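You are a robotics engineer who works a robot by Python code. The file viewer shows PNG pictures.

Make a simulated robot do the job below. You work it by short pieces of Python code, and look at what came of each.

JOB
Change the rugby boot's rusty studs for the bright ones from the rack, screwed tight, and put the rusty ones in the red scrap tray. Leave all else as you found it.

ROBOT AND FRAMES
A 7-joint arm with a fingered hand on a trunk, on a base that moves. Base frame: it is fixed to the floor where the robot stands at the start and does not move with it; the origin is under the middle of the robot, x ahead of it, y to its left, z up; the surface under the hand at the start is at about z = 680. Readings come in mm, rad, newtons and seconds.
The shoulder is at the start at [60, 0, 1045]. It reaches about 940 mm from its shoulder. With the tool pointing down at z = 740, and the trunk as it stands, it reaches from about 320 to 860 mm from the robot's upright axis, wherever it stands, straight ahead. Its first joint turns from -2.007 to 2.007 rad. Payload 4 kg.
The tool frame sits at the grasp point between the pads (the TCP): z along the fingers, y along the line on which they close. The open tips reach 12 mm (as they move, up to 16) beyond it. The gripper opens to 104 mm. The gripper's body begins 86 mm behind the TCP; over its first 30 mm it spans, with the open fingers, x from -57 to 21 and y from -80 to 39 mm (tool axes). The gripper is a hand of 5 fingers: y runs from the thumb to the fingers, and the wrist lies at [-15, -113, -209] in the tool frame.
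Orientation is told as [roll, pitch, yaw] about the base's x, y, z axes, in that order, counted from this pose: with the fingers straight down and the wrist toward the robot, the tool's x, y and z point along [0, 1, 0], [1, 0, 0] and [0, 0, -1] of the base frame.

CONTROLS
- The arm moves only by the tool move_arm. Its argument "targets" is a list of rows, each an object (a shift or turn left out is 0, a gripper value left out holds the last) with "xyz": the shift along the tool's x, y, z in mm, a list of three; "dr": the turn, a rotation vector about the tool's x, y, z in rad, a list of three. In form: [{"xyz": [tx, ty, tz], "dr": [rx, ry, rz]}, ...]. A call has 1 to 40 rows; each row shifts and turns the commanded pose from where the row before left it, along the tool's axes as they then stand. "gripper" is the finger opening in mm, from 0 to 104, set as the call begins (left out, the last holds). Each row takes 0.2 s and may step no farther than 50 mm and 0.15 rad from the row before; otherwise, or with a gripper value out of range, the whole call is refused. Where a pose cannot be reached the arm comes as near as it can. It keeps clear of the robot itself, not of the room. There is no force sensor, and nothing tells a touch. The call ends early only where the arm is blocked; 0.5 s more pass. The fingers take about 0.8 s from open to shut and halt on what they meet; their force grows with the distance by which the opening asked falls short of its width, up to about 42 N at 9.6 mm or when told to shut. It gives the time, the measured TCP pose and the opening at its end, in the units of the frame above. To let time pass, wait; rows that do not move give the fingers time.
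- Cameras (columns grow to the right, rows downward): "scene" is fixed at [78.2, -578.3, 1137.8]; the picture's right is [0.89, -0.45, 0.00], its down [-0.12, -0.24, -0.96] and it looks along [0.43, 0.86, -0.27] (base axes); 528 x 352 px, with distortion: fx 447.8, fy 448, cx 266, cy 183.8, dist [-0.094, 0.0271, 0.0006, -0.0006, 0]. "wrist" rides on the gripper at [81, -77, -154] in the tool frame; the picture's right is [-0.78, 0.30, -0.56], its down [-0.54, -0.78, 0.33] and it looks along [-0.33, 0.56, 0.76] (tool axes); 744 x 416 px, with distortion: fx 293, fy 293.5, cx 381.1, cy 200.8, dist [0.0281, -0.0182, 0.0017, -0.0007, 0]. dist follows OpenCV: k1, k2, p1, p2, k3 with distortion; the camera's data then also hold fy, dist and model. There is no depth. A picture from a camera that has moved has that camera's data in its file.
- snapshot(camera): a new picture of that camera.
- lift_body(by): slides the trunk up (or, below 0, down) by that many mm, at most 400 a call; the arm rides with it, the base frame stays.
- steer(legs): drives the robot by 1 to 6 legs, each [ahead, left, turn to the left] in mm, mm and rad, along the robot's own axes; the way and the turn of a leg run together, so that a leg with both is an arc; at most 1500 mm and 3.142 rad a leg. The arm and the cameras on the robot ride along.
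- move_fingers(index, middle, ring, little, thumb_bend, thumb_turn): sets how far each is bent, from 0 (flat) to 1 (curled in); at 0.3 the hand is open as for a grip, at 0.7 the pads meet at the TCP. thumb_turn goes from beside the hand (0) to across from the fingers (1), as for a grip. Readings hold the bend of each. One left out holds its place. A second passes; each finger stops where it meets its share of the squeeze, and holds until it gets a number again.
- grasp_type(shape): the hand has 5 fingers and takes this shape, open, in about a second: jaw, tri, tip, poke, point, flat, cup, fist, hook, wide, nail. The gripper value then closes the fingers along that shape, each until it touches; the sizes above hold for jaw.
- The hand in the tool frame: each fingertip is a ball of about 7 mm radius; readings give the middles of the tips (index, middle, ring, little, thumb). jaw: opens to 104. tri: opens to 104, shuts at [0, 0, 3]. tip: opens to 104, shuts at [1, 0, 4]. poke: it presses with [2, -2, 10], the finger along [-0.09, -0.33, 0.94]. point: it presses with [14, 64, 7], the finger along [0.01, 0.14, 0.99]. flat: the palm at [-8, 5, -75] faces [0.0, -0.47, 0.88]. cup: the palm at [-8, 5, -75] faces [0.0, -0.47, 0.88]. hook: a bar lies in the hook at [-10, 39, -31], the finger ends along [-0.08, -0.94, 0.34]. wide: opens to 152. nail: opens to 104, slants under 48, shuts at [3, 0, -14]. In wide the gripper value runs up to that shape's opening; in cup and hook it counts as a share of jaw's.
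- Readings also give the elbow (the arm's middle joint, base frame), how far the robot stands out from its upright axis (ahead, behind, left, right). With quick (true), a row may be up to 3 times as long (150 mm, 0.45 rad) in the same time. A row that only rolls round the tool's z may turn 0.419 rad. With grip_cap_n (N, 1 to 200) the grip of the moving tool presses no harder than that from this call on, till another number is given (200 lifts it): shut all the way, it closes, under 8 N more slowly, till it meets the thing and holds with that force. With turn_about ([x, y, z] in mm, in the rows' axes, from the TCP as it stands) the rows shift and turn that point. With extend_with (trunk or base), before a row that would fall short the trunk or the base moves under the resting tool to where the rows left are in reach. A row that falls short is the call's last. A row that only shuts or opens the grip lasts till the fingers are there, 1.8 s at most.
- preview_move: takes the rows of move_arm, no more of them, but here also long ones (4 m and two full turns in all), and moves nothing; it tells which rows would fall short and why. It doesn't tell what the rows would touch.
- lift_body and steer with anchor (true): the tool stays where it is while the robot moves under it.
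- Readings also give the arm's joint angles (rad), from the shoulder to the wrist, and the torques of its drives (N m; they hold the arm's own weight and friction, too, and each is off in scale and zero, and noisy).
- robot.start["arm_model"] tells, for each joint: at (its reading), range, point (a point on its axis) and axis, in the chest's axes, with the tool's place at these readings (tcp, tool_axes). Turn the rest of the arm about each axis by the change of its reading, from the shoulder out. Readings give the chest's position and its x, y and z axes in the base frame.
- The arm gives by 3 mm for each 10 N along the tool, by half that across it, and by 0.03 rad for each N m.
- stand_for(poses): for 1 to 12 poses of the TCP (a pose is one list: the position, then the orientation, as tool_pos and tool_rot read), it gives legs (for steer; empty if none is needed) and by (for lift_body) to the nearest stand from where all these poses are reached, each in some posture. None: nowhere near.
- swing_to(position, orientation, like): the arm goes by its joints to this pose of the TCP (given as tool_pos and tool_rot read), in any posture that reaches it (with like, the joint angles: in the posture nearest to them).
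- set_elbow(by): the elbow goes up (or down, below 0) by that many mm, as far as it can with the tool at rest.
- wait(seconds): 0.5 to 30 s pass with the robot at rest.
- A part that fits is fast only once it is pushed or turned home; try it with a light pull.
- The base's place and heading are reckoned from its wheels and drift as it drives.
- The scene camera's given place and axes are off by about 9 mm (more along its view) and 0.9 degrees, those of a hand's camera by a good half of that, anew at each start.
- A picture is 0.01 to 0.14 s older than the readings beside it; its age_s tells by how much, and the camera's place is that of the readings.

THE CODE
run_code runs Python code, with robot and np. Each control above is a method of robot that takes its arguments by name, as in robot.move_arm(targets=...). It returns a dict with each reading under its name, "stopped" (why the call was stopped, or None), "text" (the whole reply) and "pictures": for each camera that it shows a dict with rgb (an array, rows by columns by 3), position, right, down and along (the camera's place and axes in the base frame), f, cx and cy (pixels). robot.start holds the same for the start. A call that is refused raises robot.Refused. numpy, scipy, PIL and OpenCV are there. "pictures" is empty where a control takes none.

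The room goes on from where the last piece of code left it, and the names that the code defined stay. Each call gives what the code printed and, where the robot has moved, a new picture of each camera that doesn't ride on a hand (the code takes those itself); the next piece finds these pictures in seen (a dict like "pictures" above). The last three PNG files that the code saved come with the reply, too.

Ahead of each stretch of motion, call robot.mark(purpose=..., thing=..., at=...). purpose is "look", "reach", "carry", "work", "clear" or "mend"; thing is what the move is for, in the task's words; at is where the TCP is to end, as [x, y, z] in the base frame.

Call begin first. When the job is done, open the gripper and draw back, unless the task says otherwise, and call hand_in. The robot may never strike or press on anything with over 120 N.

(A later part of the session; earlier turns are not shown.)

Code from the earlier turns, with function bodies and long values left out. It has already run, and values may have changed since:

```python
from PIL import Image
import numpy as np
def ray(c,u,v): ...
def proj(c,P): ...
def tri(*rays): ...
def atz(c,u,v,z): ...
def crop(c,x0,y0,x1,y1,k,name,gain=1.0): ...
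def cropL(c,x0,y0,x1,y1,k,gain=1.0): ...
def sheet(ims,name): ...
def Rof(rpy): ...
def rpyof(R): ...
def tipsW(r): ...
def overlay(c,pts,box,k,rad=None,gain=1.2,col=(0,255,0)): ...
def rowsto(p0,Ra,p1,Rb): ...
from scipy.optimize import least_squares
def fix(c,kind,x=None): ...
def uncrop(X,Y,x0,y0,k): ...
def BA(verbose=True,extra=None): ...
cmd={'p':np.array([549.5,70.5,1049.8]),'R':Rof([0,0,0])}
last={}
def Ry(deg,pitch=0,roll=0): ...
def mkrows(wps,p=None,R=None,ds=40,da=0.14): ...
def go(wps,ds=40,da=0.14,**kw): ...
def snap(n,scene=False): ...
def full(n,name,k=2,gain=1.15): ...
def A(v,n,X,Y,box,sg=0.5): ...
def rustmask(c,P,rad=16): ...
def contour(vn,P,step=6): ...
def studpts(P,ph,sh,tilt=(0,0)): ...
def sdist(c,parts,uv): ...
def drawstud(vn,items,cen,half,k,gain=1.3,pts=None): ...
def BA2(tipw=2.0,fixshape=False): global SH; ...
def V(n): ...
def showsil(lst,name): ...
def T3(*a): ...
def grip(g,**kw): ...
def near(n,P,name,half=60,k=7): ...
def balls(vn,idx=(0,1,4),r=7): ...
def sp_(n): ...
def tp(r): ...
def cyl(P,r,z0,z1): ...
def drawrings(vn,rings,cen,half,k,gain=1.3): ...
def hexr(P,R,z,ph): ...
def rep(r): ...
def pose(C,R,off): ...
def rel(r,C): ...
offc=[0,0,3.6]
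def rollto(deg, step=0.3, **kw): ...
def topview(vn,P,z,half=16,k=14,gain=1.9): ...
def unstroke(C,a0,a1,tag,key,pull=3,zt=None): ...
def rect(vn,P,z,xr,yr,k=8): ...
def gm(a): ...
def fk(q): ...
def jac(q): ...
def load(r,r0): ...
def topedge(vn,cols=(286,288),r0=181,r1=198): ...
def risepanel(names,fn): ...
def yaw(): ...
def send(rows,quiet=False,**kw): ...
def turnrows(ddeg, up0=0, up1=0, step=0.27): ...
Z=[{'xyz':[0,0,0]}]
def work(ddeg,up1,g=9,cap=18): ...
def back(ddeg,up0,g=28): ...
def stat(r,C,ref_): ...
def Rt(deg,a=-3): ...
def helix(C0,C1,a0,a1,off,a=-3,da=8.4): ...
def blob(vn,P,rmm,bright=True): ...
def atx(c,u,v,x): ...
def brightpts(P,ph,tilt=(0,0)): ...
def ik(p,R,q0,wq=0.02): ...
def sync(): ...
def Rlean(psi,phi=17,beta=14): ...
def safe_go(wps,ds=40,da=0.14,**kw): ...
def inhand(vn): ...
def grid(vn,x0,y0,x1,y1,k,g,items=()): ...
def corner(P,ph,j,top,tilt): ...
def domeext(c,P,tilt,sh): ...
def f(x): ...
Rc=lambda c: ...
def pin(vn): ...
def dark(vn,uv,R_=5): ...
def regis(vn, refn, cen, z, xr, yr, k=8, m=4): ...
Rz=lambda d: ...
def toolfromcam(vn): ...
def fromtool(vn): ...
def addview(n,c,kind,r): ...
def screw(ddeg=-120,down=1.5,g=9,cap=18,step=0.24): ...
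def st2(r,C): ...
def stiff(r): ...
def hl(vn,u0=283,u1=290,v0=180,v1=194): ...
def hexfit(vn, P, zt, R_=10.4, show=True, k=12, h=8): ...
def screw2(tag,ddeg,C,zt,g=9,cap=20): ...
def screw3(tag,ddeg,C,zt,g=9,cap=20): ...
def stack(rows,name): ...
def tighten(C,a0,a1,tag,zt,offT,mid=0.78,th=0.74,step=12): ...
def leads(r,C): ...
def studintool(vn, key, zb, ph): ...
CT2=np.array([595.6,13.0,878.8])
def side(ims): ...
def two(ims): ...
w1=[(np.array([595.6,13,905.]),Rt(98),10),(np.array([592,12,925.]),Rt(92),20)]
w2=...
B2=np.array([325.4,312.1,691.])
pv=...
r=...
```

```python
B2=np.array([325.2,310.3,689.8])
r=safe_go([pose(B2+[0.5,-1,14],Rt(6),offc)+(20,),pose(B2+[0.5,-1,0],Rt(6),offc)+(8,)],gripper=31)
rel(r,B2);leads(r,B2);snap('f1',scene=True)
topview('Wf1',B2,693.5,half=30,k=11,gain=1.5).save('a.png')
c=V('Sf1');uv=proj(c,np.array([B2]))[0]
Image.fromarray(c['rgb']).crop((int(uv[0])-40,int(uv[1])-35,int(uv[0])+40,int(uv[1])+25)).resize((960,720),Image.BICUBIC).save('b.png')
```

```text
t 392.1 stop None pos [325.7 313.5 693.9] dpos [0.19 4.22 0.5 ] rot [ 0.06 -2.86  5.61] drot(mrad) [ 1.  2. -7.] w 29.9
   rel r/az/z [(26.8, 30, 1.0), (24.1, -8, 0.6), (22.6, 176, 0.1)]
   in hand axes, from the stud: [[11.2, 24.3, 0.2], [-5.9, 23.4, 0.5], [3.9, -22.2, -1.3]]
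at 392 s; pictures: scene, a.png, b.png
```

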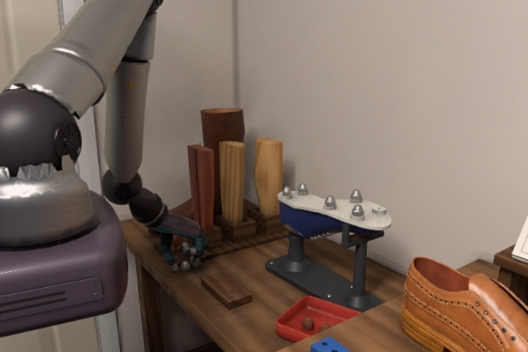

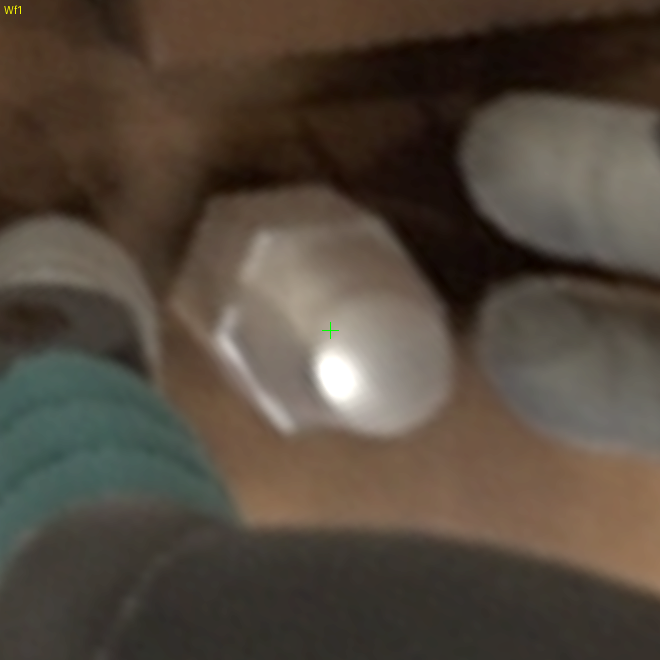

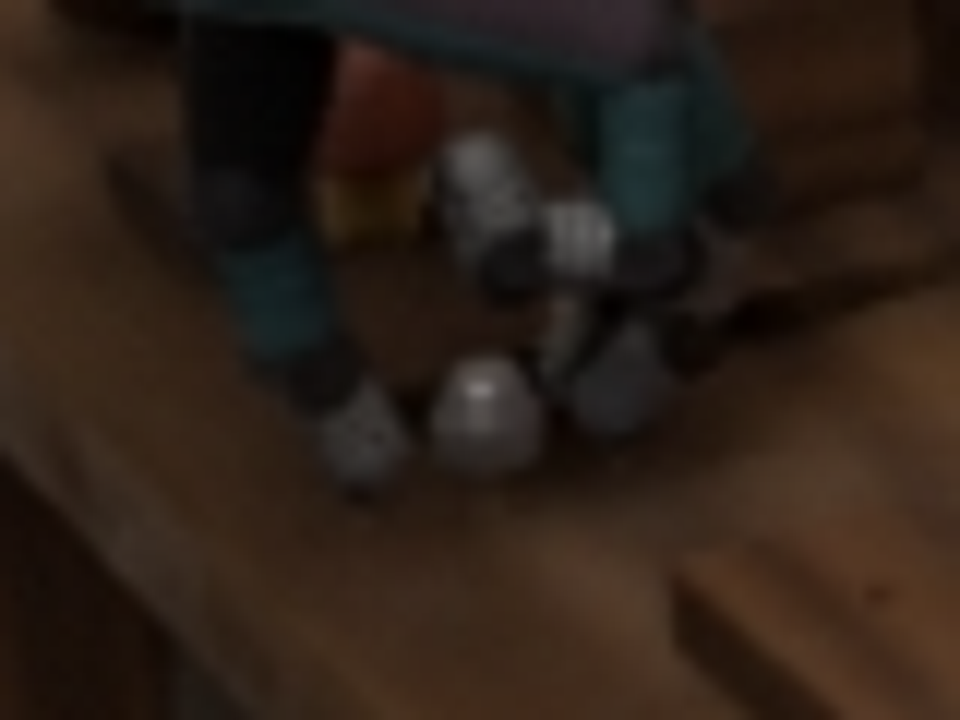

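```python
B2=np.array([325.5,310.5,689.8])
r=safe_go([(cmd['p']+[0,-3.2,-0.3],cmd['R'])]);leads(r,B2)
T=(tipsW(r)-B2)@Rof(r['tool_rot']);ex=(T[0,0]+T[1,0])/4+T[4,0]/2;print('lateral error',ex)
if abs(ex)<1.3:
    r=send(Z+Z,quiet=True,gripper=9,grip_cap_n=18);rel(r,B2);print(r['gripper_width'],r['fingertips'])
snap('f2',scene=True)
topview('Wf2',B2,693.5,half=30,k=11,gain=1.5).save('a.png')
c=V('Sf2');uv=proj(c,np.array([B2]))[0]
Image.fromarray(np.clip(c['rgb']*1.6,0,255).astype(np.uint8)).crop((int(uv[0])-40,int(uv[1])-35,int(uv[0])+40,int(uv[1])+25)).resize((960,720),Image.BICUBIC).save('b.png')
```

```text
t 393.0 stop None pos [326.  309.2 694.7] dpos [0.49 3.12 1.6 ] rot [ 0.06 -2.86  5.61] drot(mrad) [ 1.  2. -7.] w 29.9
   in hand axes, from the stud: [[6.8, 23.9, -0.6], [-10.3, 23.0, -0.3], [-0.5, -22.6, -2.1]]
lateral error -1.1628079652661063
   rel r/az/z [(17.1, 30, 1.9), (14.3, -40, 2.1), (10.9, -170, 2.1)]
13.9 [[8.3, 15.2, 3.7], [-8.9, 9.6, 3.2], [-25.2, -5.0, -65.1], [-36.3, -6.3, -69.4], [0.4, -11.3, 2.1]]
at 395 s; pictures: scene, a.png, b.png
```

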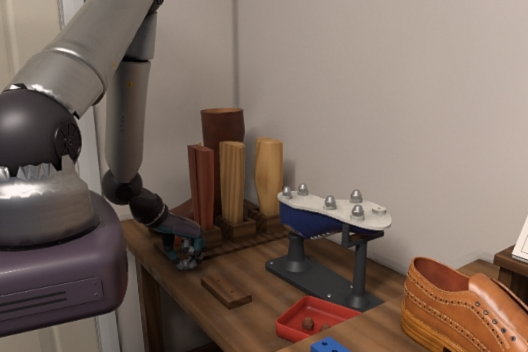

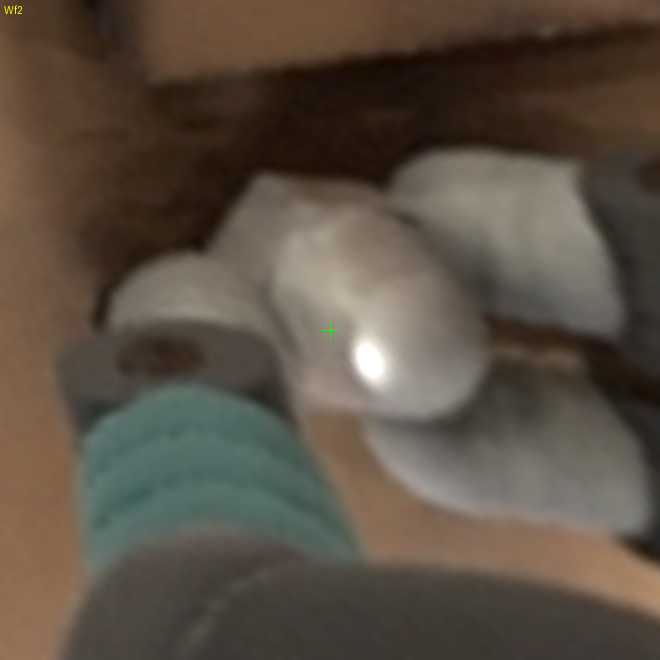

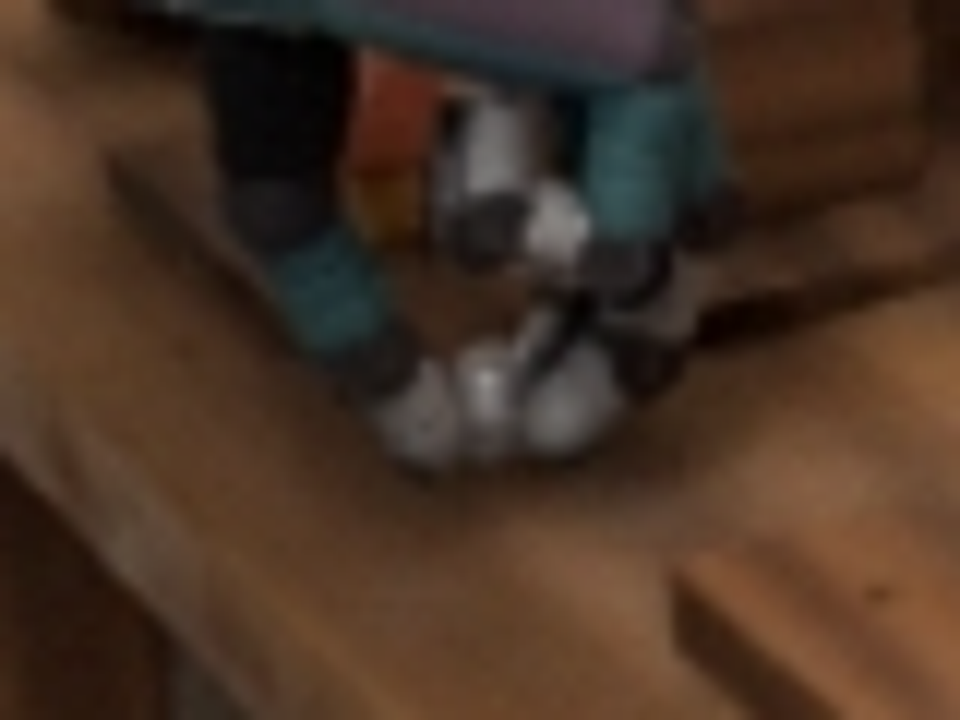

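```python
robot.mark(purpose='carry',thing='bright stud to the toe socket',at=[595.3,13.2,886])
r=safe_go([(cmd['p']+[0,0,24],cmd['R'],8)]);print(r['fingertips'])
snap('f3',scene=True)
Pn=np.array(r['tool_pos'])
topview('Wf3',Pn,Pn[2]-1.2,half=30,k=11,gain=1.5).save('a.png')
c=V('Sf3');uv=proj(c,np.array([Pn]))[0]
Image.fromarray(np.clip(c['rgb']*1.6,0,255).astype(np.uint8)).crop((int(uv[0])-40,int(uv[1])-30,int(uv[0])+40,int(uv[1])+30)).resize((960,720),Image.BICUBIC).save('b.png')
cands={
 'A':[([330,280,780],18),([355,225,860],32),([410,160,930],38),([520,60,945],60),([592,14,930],90)],
 'B':[([330,280,780],12),([355,225,860],20),([410,160,930],24),([520,60,945],45),([592,14,930],90)],
 'C':[([330,270,780],25),([350,215,860],40),([410,160,930],50),([520,60,945],70),([592,14,930],90)]}
for k_,cw in cands.items():
    w=[(np.array(p_,float),Rt(a_)) for p_,a_ in cw]
    rows,p_,R_=mkrows(w,ds=45)
    ext=mkrows([(np.array([595,13,884.]),Rt(90)),(np.array([595,13,884.]),Rt(0)),(np.array([595,13,884.]),Rt(-90))],p=p_,R=R_,ds=500,da=2)[0]
    pv=robot.preview_move(targets=rows+ext);print(k_,len(rows),pv['text'][:400].split('\n')[0],[k for k in pv.keys()])
```

```text
t 396.5 stop None pos [325.7 309.8 719.5] dpos [0.19 3.72 2.4 ] rot [ 0.06 -2.86  5.61] drot(mrad) [ 1.  2. -7.] w 13.9
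[[8.3, 15.2, 3.7], [-8.9, 9.6, 3.2], [-25.2, -5.0, -65.1], [-36.3, -6.3, -69.4], [0.4, -11.3, 2.1]]
A 16 every row is in reach ['stopped', 'text', 'every row is in reach', 'fingertips at the last pose, as now bent (base frame)', 'pictures']
B 18 every row is in reach ['stopped', 'text', 'every row is in reach', 'fingertips at the last pose, as now bent (base frame)', 'pictures']
C 16 every row is in reach ['stopped', 'text', 'every row is in reach', 'fingertips at the last pose, as now bent (base frame)', 'pictures']
at 396 s; pictures: scene, a.png, b.png
```

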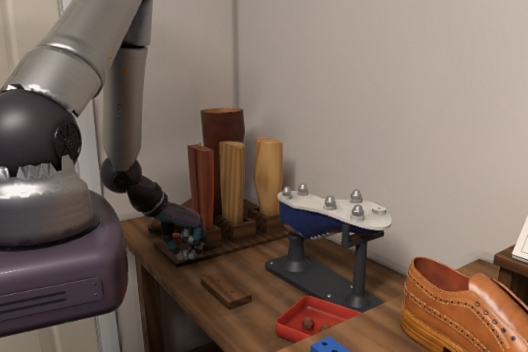

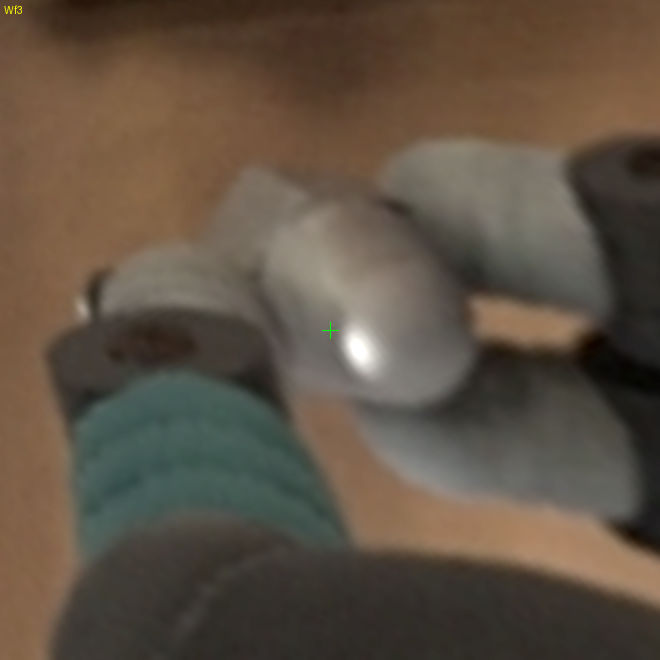

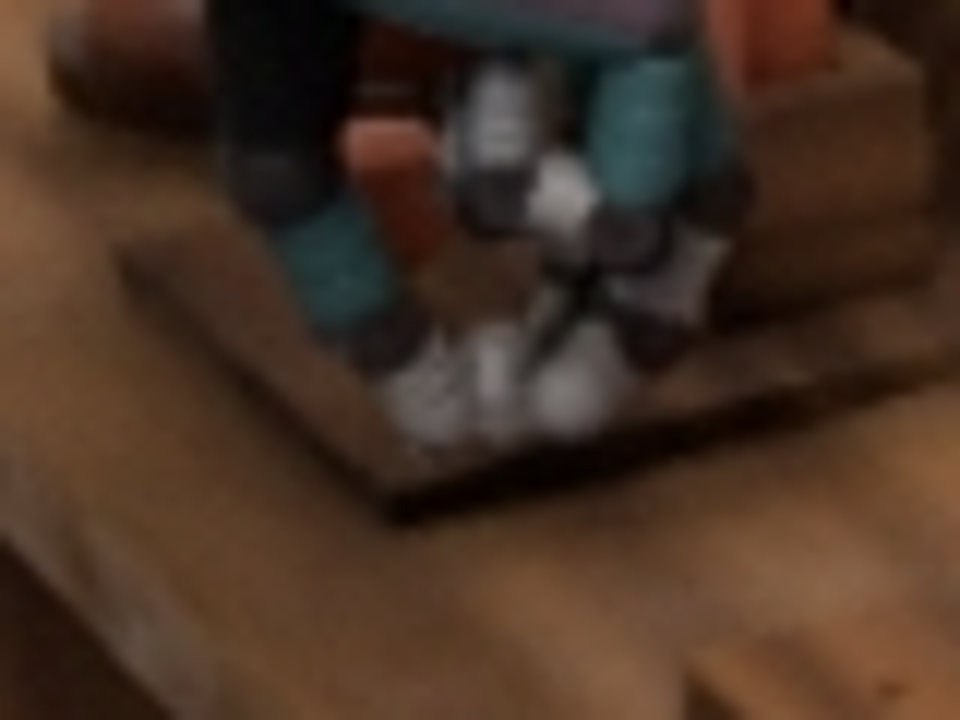

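```python
w=[(np.array(p_,float),Rt(a_)) for p_,a_ in cands['A'][:-1]]+[(np.array([594,12,922.]),Rt(90),30)]
r=safe_go(w,ds=42);print(r['fingertips'],r['joint angles'],r['elbow'])
snap('g0',scene=True)
Pn=np.array(r['tool_pos'])
side([topview('Wg0',Pn,Pn[2]-1.2,half=24,k=11,gain=1.1),topview('Wg0',CT2,871.5,half=24,k=11,gain=1.1)]).save('a.png')
def scrop(vn,P,hw=40,hh=30,k=12,g=1.0):
    c=V(vn);uv=proj(c,np.array([P],float))[0];x0,y0=int(uv[0])-hw,int(uv[1])-hh
    return Image.fromarray(np.clip(c['rgb']*g,0,255).astype(np.uint8)).crop((x0,y0,x0+2*hw,y0+2*hh)).resize((2*hw*k,2*hh*k),Image.BICUBIC),(x0,y0)
scrop('Sg0',[595,13,897])[0].save('b.png')
Image.fromarray(V('Wg0')['rgb']).resize((1488,832),Image.LANCZOS).save('c.png')
```

```text
t 401.6 stop None pos [594.1  13.4 923.5] dpos [0.1 1.4 1.5] rot [-0.11 -3.32 89.61] drot(mrad) [ 6. -2. -7.] w 13.2
[[7.5, 14.3, 4.4], [-8.9, 9.6, 3.2], [-25.3, -4.2, -64.5], [-36.3, -6.3, -69.4], [0.4, -11.3, 2.1]] [0.831, 1.229, 1.36, 1.269, -0.497, 1.25, -1.325] [284.0, -243.0, 1159.0]
at 402 s; pictures: scene, a.png, b.png, c.png
```

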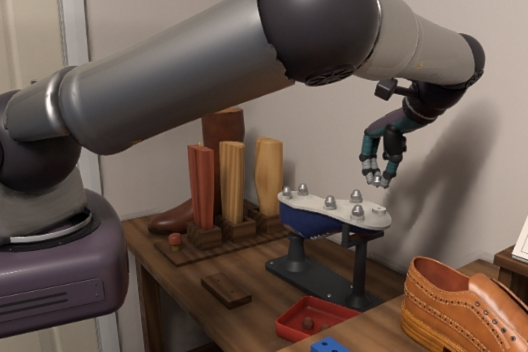

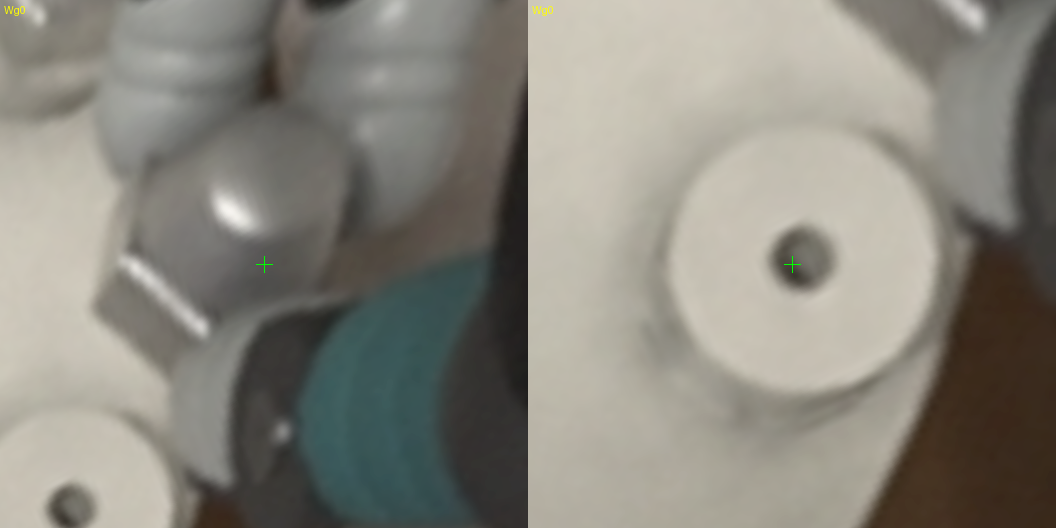

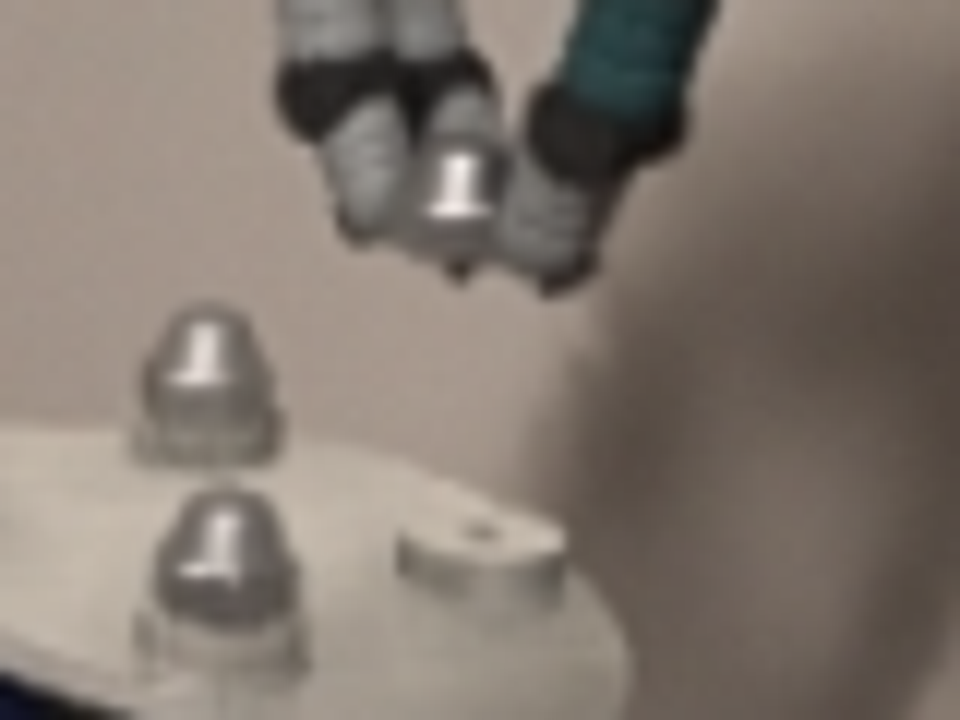

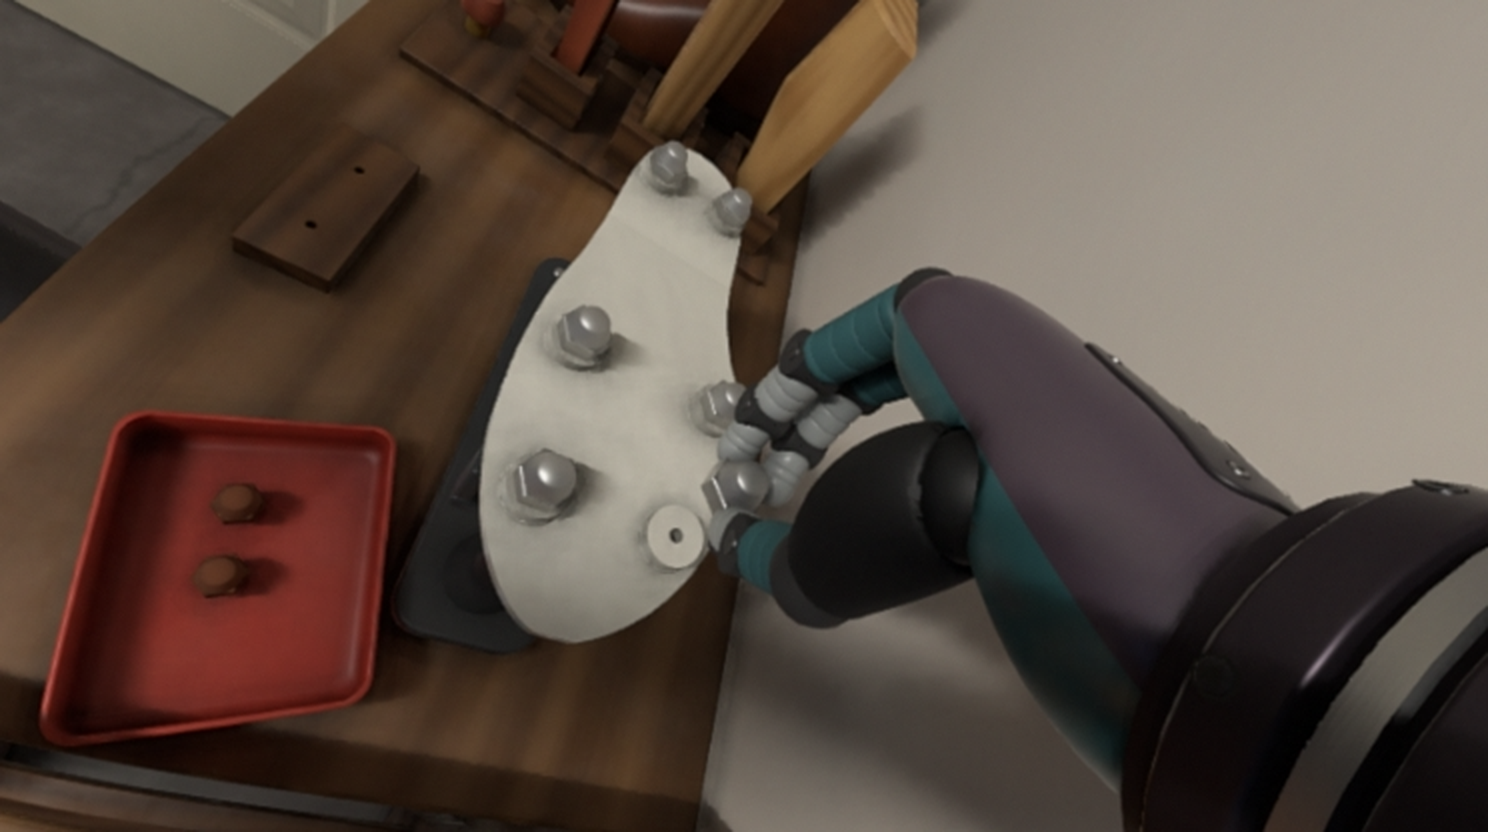

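```python
im,o=scrop('Sg0',[595,13,897],hw=16,hh=20,k=24);print(o);im.save('a.png')
```

```text
(363, 174)
at 402 s; pictures: a.png
```

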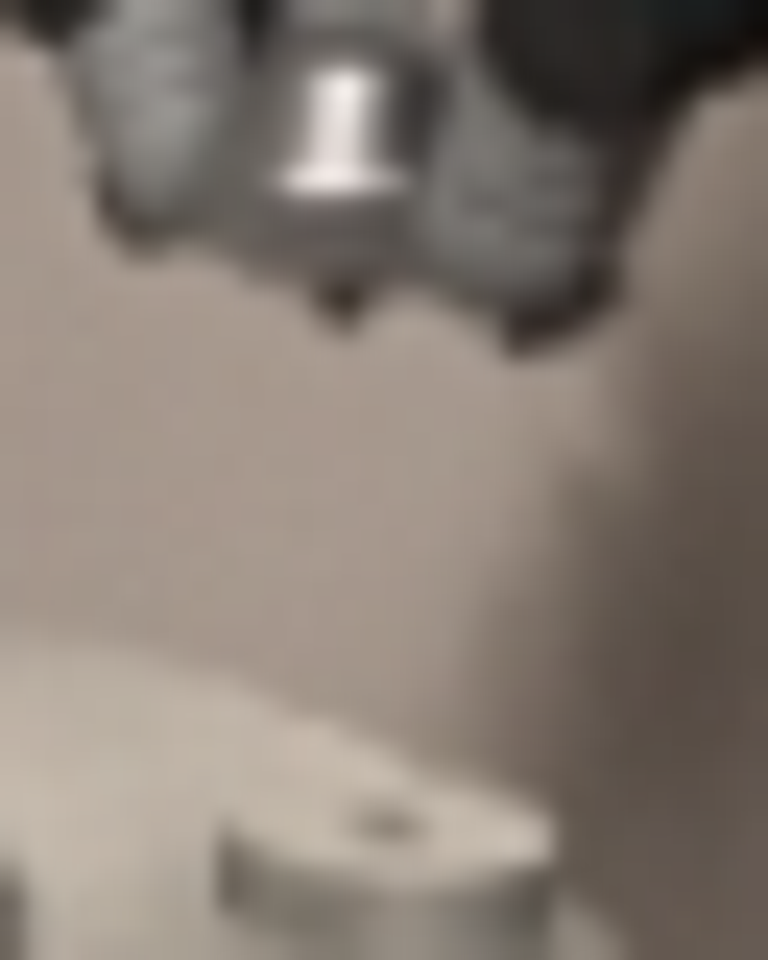

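```python
cw,cs=V('Wg0'),V('Sg0');r=last['r'];Pn=np.array(r['tool_pos']);Rn=Rof(r['tool_rot'])
uvh=dark('Wg0',proj(cw,np.array([[596.4,13.5,871.5]]))[0],4);H=atz(cw,*uvh,871.5);print('hole (wrist)',H)
sh=np.array([378.67,207.9])-proj(cs,np.array([H]))[0];print('scene px shift',sh)
def tvpt(P,z,px,py,half=24,k=11): return np.array([P[0]+px/k-half,P[1]-(py/k-half),z])
E=tvpt(Pn,Pn[2]-1.2,165,295);uvE=proj(cw,np.array([E]))[0]
sE=np.array([363+341/24-.5,174+182/24-.5])-sh
f=lambda X:np.r_[proj(cw,np.array([X]))[0]-uvE,proj(cs,np.array([X]))[0]-sE]
so=least_squares(f,E);print('edge mid',so.x,so.fun)
Ctop=so.x+9*np.array([0.652,0.758,0]);print('hex top centre',Ctop,'rel TCP',Ctop-Pn)
pin=Ctop-[0,0,13.3];print('pin predicted px',proj(cs,np.array([pin]))[0]+sh,'seen',363+341/24-.5,186.9)
print('pin - hole',pin-H,' pin in tool',Rn.T@(pin-Pn))
side([drawstud('Wg0',[brightpts(Ctop,19.3)],np.array([Ctop]),30,12,1.1)]).save('a.png')
```

```text
hole (wrist) [596.3   13.34 871.5 ]
scene px shift [0.03 0.16]
edge mid [584.85  10.24 922.88] [ 0.01  0.02 -0.07 -0.01]
hex top centre [590.72  17.07 922.88] rel TCP [-3.38  3.67 -0.62]
pin predicted px [376.19 187.08] seen 376.7083333333333 186.9
pin - hole [-5.58  3.73 38.08]  pin in tool [ 3.43  2.83 14.1 ]
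Traceback (most recent call last):
  File "code110", line 12, in <module>
    side([drawstud('Wg0',[brightpts(Ctop,19.3)],np.array([Ctop]),30,12,1.1)]).save('a.png')
          ~~~~~~~~^^^^^^^^^^^^^^^^^^^^^^^^^^^^^^^^^^^^^^^^^^^^^^^^^^^^^^^^^
  File "code10", line 38, in drawstud
    q=proj(c,p);q=(q[ConvexHull(q).vertices]+.5-[x0,y0])*k;d.line([tuple(t) for t in np.vstack([q,q[:1]])],fill=(0,255,0))
  File "code2", line 12, in proj
    Q=(np.atleast_2d(P)-np.array(c['position']))@R.T
       ~~~~~~~~~~~~~^^^
ValueError: setting an array element with a sequence. The requested array has an inhomogeneous shape after 1 dimensions. The detected shape was (2,) + inhomogeneous part.
at 402 s; pictures: none, as the robot has not moved
```

```python
pinT=Rn.T@(pin+[0.5,-0.4,0]-Pn);topT=Rn.T@(Ctop-Pn)
tgt=cmd['p']+np.array([5.1,-3.3,-34.5])
r=safe_go([(tgt+[0,0,12],cmd['R'],14),(tgt,cmd['R'],6)]);print(r['fingertips'])
snap('g1',scene=True)
def pinW(r): return np.array(r['tool_pos'])+Rof(r['tool_rot'])@pinT
print('pin - hole',pinW(r)-H)
im,o=scrop('Sg1',[595,13,879],hw=16,hh=14,k=28);print(o);im.save('a.png')
print('pin px',(proj(V('Sg1'),pinW(r))[0]+sh+.5-o)*28,'hole px',(np.array([378.67,207.9])+.5-o)*28)
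Ct=np.array(r['tool_pos'])+Rof(r['tool_rot'])@topT
side([topview('Wg1',Ct,Ct[2],half=24,k=11,gain=1.1),topview('Wg1',H,871.5,half=24,k=11,gain=1.1)]).save('b.png')
print(regis('Wg1','Wg0',H,880,(-75,-30),(-25,70)))
```

```text
t 402.9 stop None pos [598.    9.2 889. ] dpos [-1.1  0.5  1.5] rot [ 0.   -3.5  89.61] drot(mrad) [ 9. -0. -7.] w 13.2
[[8.7, 13.5, 3.5], [-8.9, 9.6, 3.2], [-25.3, -4.2, -64.5], [-36.3, -6.3, -69.4], [0.4, -11.0, 2.4]]
pin - hole [-1.2  -0.83  3.59]
(362, 189)
pin px [478.48 495.81] hole px [480.76 543.2 ]
(array([-0.62, -2.  ,  0.  ]), 0.8)
at 403 s; pictures: scene, a.png, b.png
```

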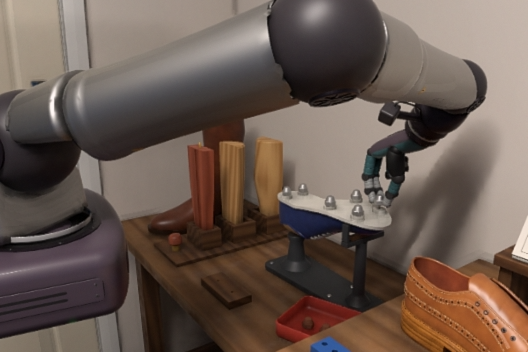

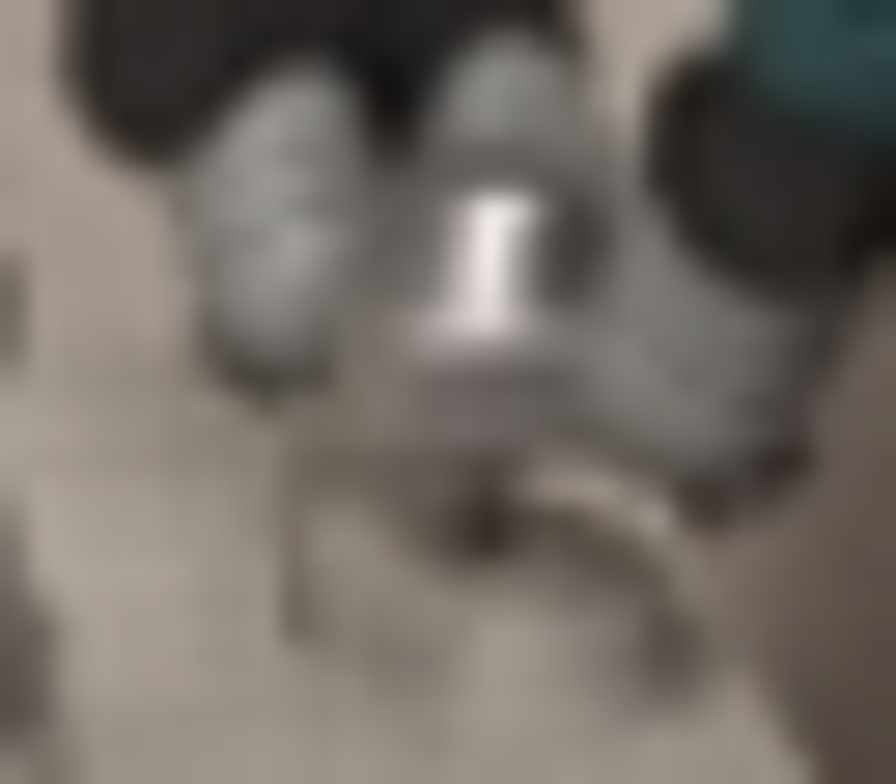

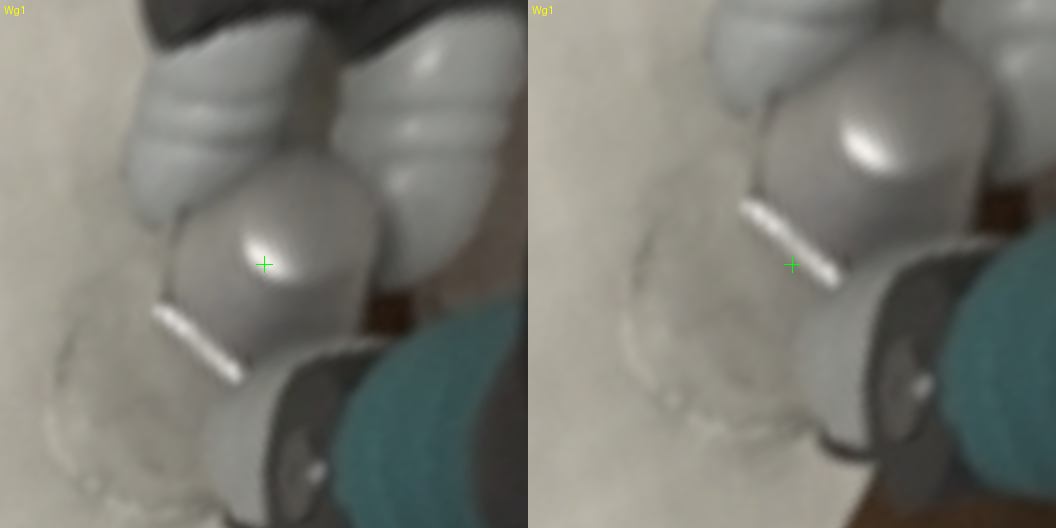

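```python
ims=[]
for P_ in ([541,6],[526.5,66.6]):
    for v in ('Wg0','Wg1'): ims.append(topview(v,P_,879.5,half=18,k=9,gain=1.1))
side(ims).save('a.png')
for nm,P_ in (('b5',[541,6,0]),('b3',[526.5,66.6,0])):
    for z in (876,880,884): print(nm,z,regis('Wg1','Wg0',np.array(P_,float),z,(-11,11),(-11,11)))
print('toe edge',regis('Wg1','Wg0',np.array([560,-15,0.]),864.5,(-30,25),(-22,5)))
side([topview(v,[570,-5],864.5,half=50,k=6,gain=1.1) for v in('Wg0','Wg1')]).save('b.png')
```

```text
b5 876 (array([-1.25,  0.62,  0.  ]), 0.75)
b5 880 (array([-1., -0.,  0.]), 0.71)
b5 884 (array([-1. , -0.5,  0. ]), 0.72)
b3 876 (array([-1.  ,  1.88,  0.  ]), 0.7)
b3 880 (array([-0.75,  1.12,  0.  ]), 0.73)
b3 884 (array([-0.62,  0.5 ,  0.  ]), 0.77)
toe edge (array([-1.25, -0.12,  0.  ]), 0.89)
at 403 s; pictures: a.png, b.png
```

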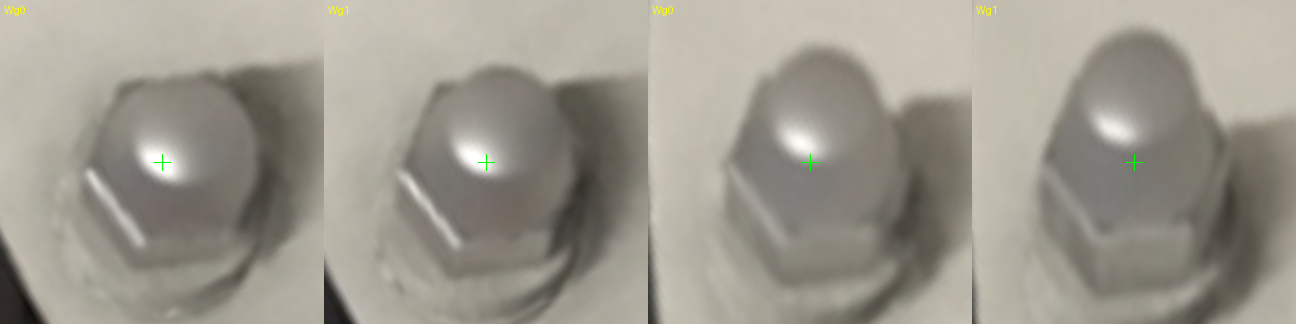

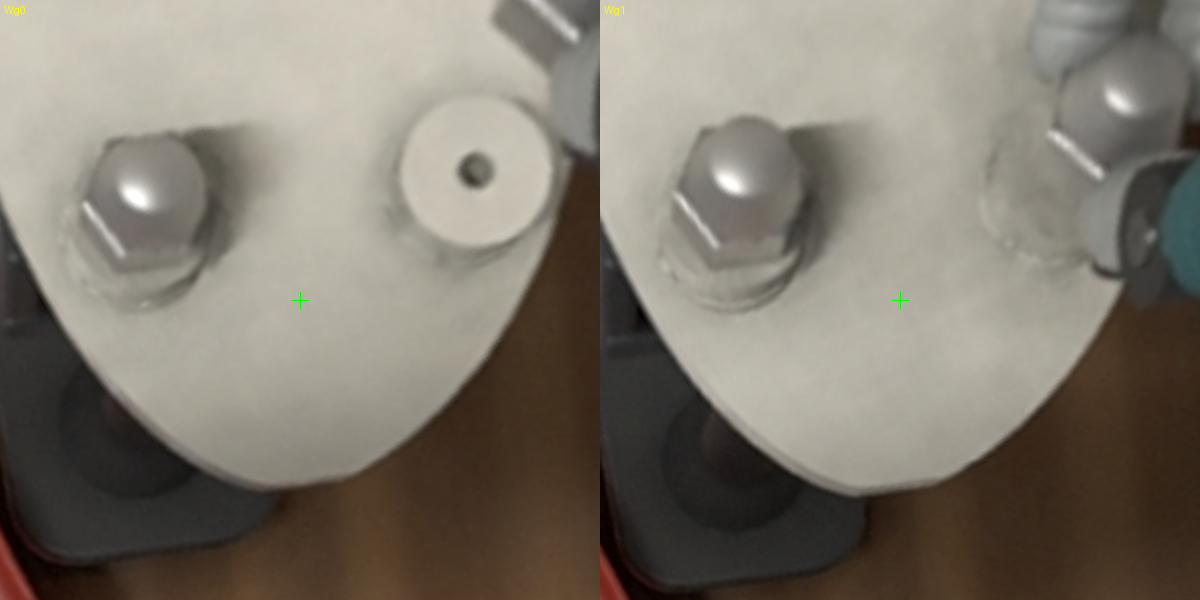

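```python
r0=last['r']
tgt=cmd['p']+np.array([0.2,1.1,0])
r=safe_go([(tgt+[0,0,-2],cmd['R'],4),(tgt+[0,0,-7.5],cmd['R'],2.8)]);print(r['fingertips'],load(r,r0)[:3])
snap('g2',scene=True);print('pin - hole',pinW(r)-H)
im,o=scrop('Sg2',[595,13,879],hw=16,hh=14,k=24);a,_=scrop('Sg1',[595,13,879],hw=16,hh=14,k=24);side([a,im]).save('a.png')
Ct=np.array(r['tool_pos'])+Rof(r['tool_rot'])@topT;print(Ct)
side([topview('Wg2',Ct,Ct[2],half=24,k=11,gain=1.1),topview('Wg2',[541,6],879.5,half=24,k=11,gain=1.1)]).save('b.png')
print('toe edge',regis('Wg2','Wg0',np.array([560,-15,0.]),864.5,(-30,25),(-22,5)))
```

```text
t 404.1 stop None pos [598.3  10.5 882. ] dpos [-1.   0.7  2. ] rot [-0.06 -3.5  89.61] drot(mrad) [ 9. -1. -7.] w 12.2
[[8.6, 14.6, 3.5], [-9.8, 9.2, 3.0], [-25.3, -4.2, -64.5], [-36.3, -6.3, -69.4], [0.5, -11.8, 1.5]] [-0.19  0.95 -4.7 ]
pin - hole [-0.89  0.47 -3.41]
[594.92  14.17 881.39]
toe edge (array([-1.75, -0.38,  0.  ]), 0.89)
at 404 s; pictures: scene, a.png, b.png
```

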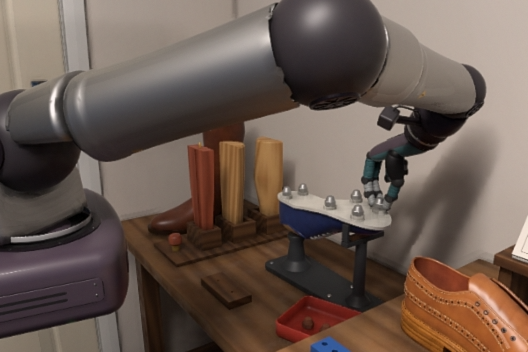

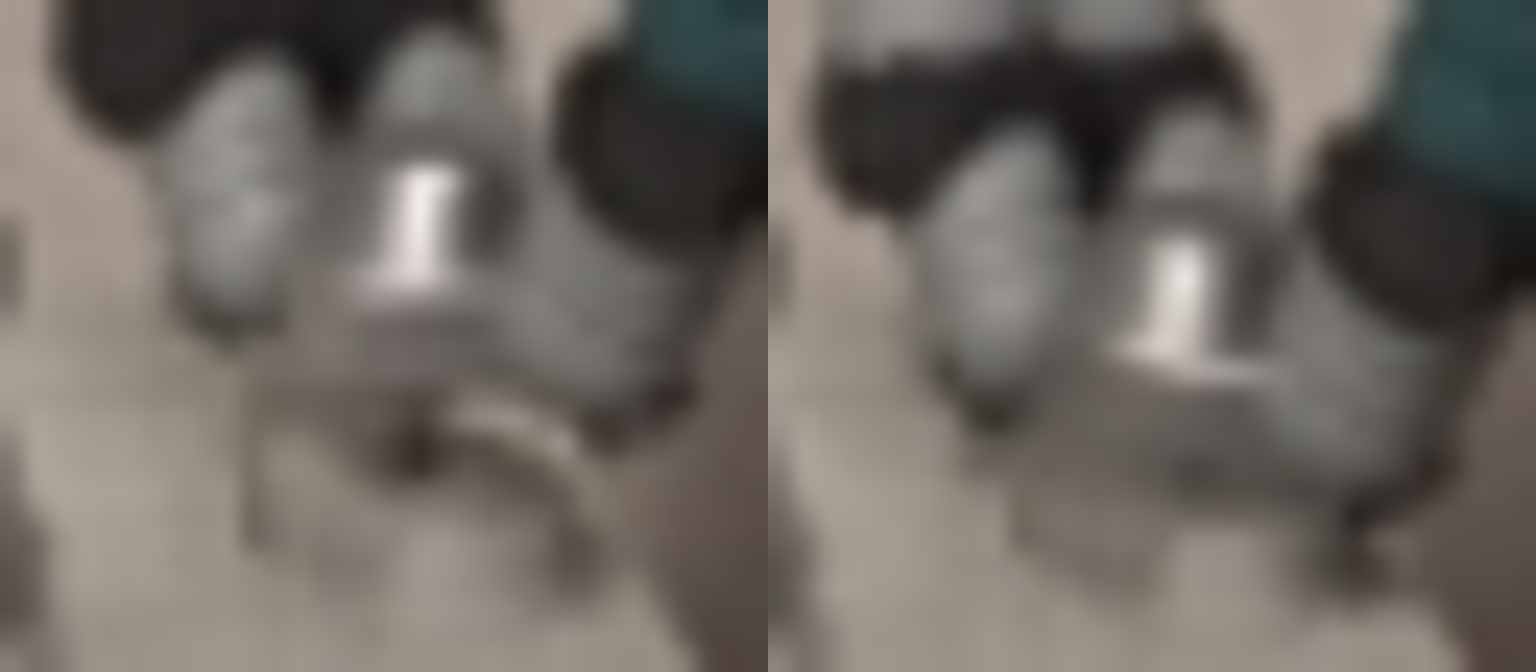

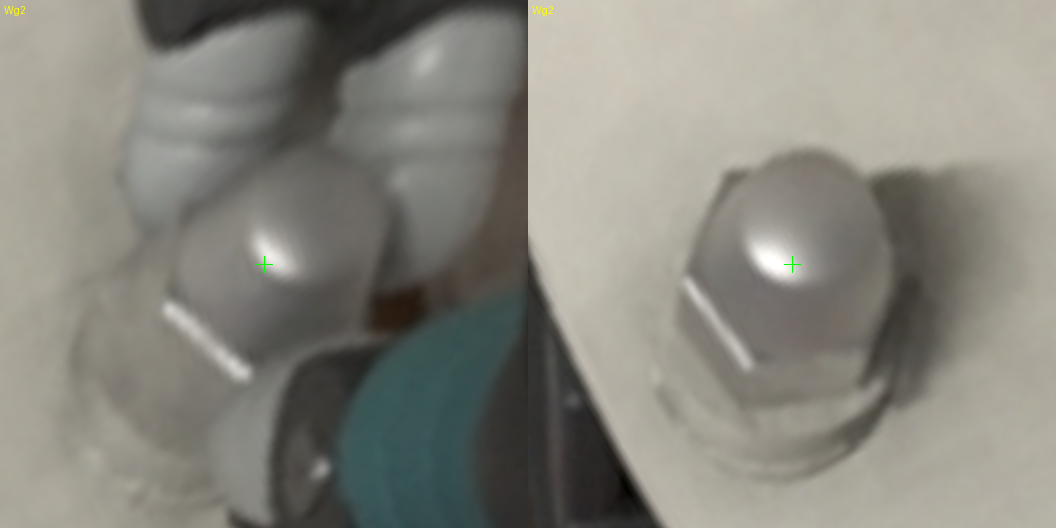

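```python
robot.mark(purpose='work',thing='screw in the bright toe stud',at=[595.6,13.1,880])
offS=[2.9,3.0,4.7];CS=np.array([595.7,13.1,875.4])
print(pose(CS,Rt(90),offS)[0],cmd['p'])
r=safe_go(helix(CS,CS+[0,0,-0.3],90,40,offS),da=0.149);st2(r,CS);rel(r,CS);snap('g3',scene=True)
print(load(r,r0)[:3])
side([topview('Wg2',CS,882.5,half=22,k=11,gain=1.1),topview('Wg3',CS,882.5,half=22,k=11,gain=1.1)]).save('a.png')
scrop('Sg3',[595,13,879],hw=24,hh=20,k=18)[0].save('b.png')
```

```text
[598.6    9.86 879.94] [599.3   9.8 880. ]
t 406.0 stop None pos [594.5   9.3 881.6] dpos [-0.58  0.51  1.96] rot [-0.11 -3.15 39.71] drot(mrad) [ 0. -3. -5.] w 11.9
t 406.0 d [-0.58  0.51  1.96] dyaw -5 w 11.9 x [8.2, -9.1, -0.3] y [14.1, 10.5, -11.9] z [2.8 4.  3.6] j7 -0.539
   rel r/az/z [(12.5, 69, 2.8), (13.4, -17, 4.0), (15.3, -131, 3.6)]
[  8.39   2.61 -12.67]
at 406 s; pictures: scene, a.png, b.png
```

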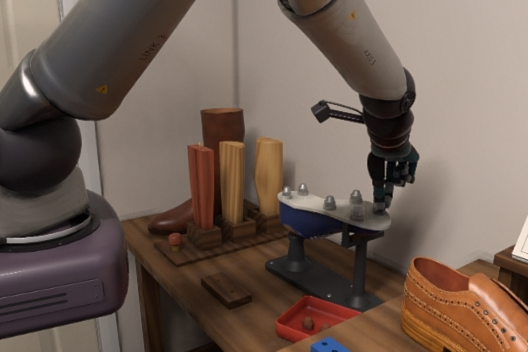

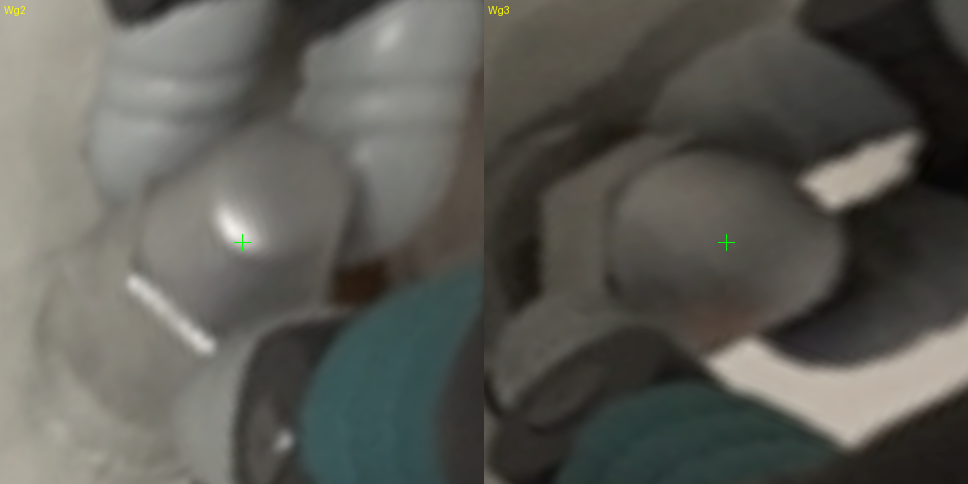

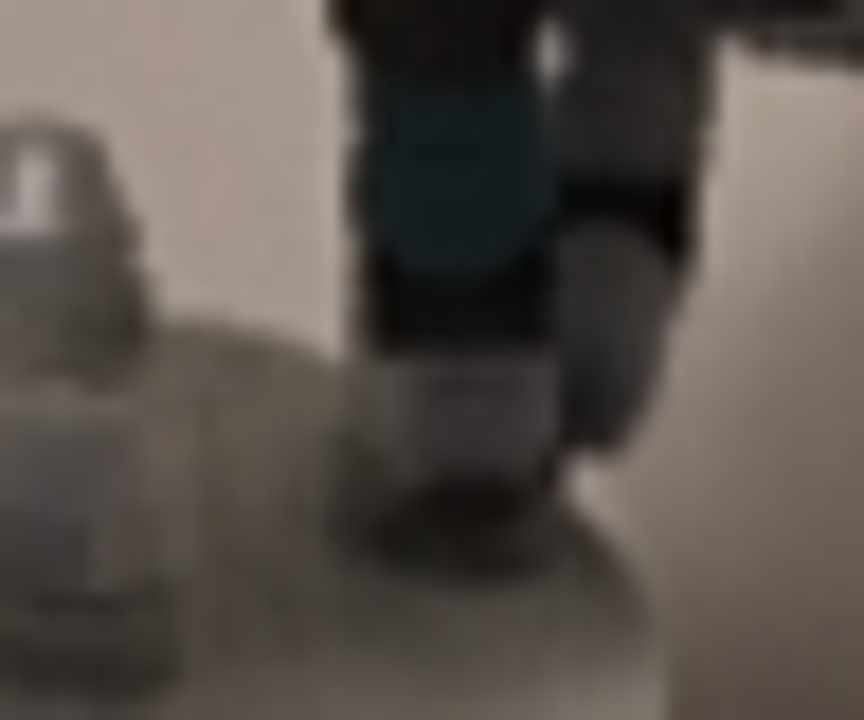

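```python
r=safe_go(helix(CS+[0,0,-0.3],CS+[0,0,-0.5],40,-90,offS),da=0.149);st2(r,CS);rel(r,CS);snap('g4')
CW=np.array([595.6,13.1,878.6])
r=send(Z+Z,quiet=True,gripper=29);rel(r,CW);snap('g5',scene=True)
side([topview('Wg4',CS,882.5,half=22,k=11,gain=1.4),topview('Wg5',CS,882.5,half=22,k=11,gain=1.4)]).save('a.png')
scrop('Sg5',[595,13,879],hw=24,hh=20,k=18)[0].save('b.png')
```

```text
t 409.8 stop None pos [592.1  16.6 882.5] dpos [-0.7   0.26  3.06] rot [  0.46  -3.21 -90.3 ] drot(mrad) [-4. -8. -5.] w 12.8
t 409.8 d [-0.7   0.26  3.06] dyaw -5 w 12.8 x [7.6, -9.1, 1.0] y [16.2, 10.5, -10.4] z [3.6 4.8 5.2] j7 1.578
   rel r/az/z [(13.6, -73, 3.6), (14.6, -151, 4.8), (14.0, 100, 5.2)]
   rel r/az/z [(16.9, -74, 0.5), (20.9, -131, -0.0), (27.9, 98, -1.3)]
at 412 s; pictures: scene, a.png, b.png
```

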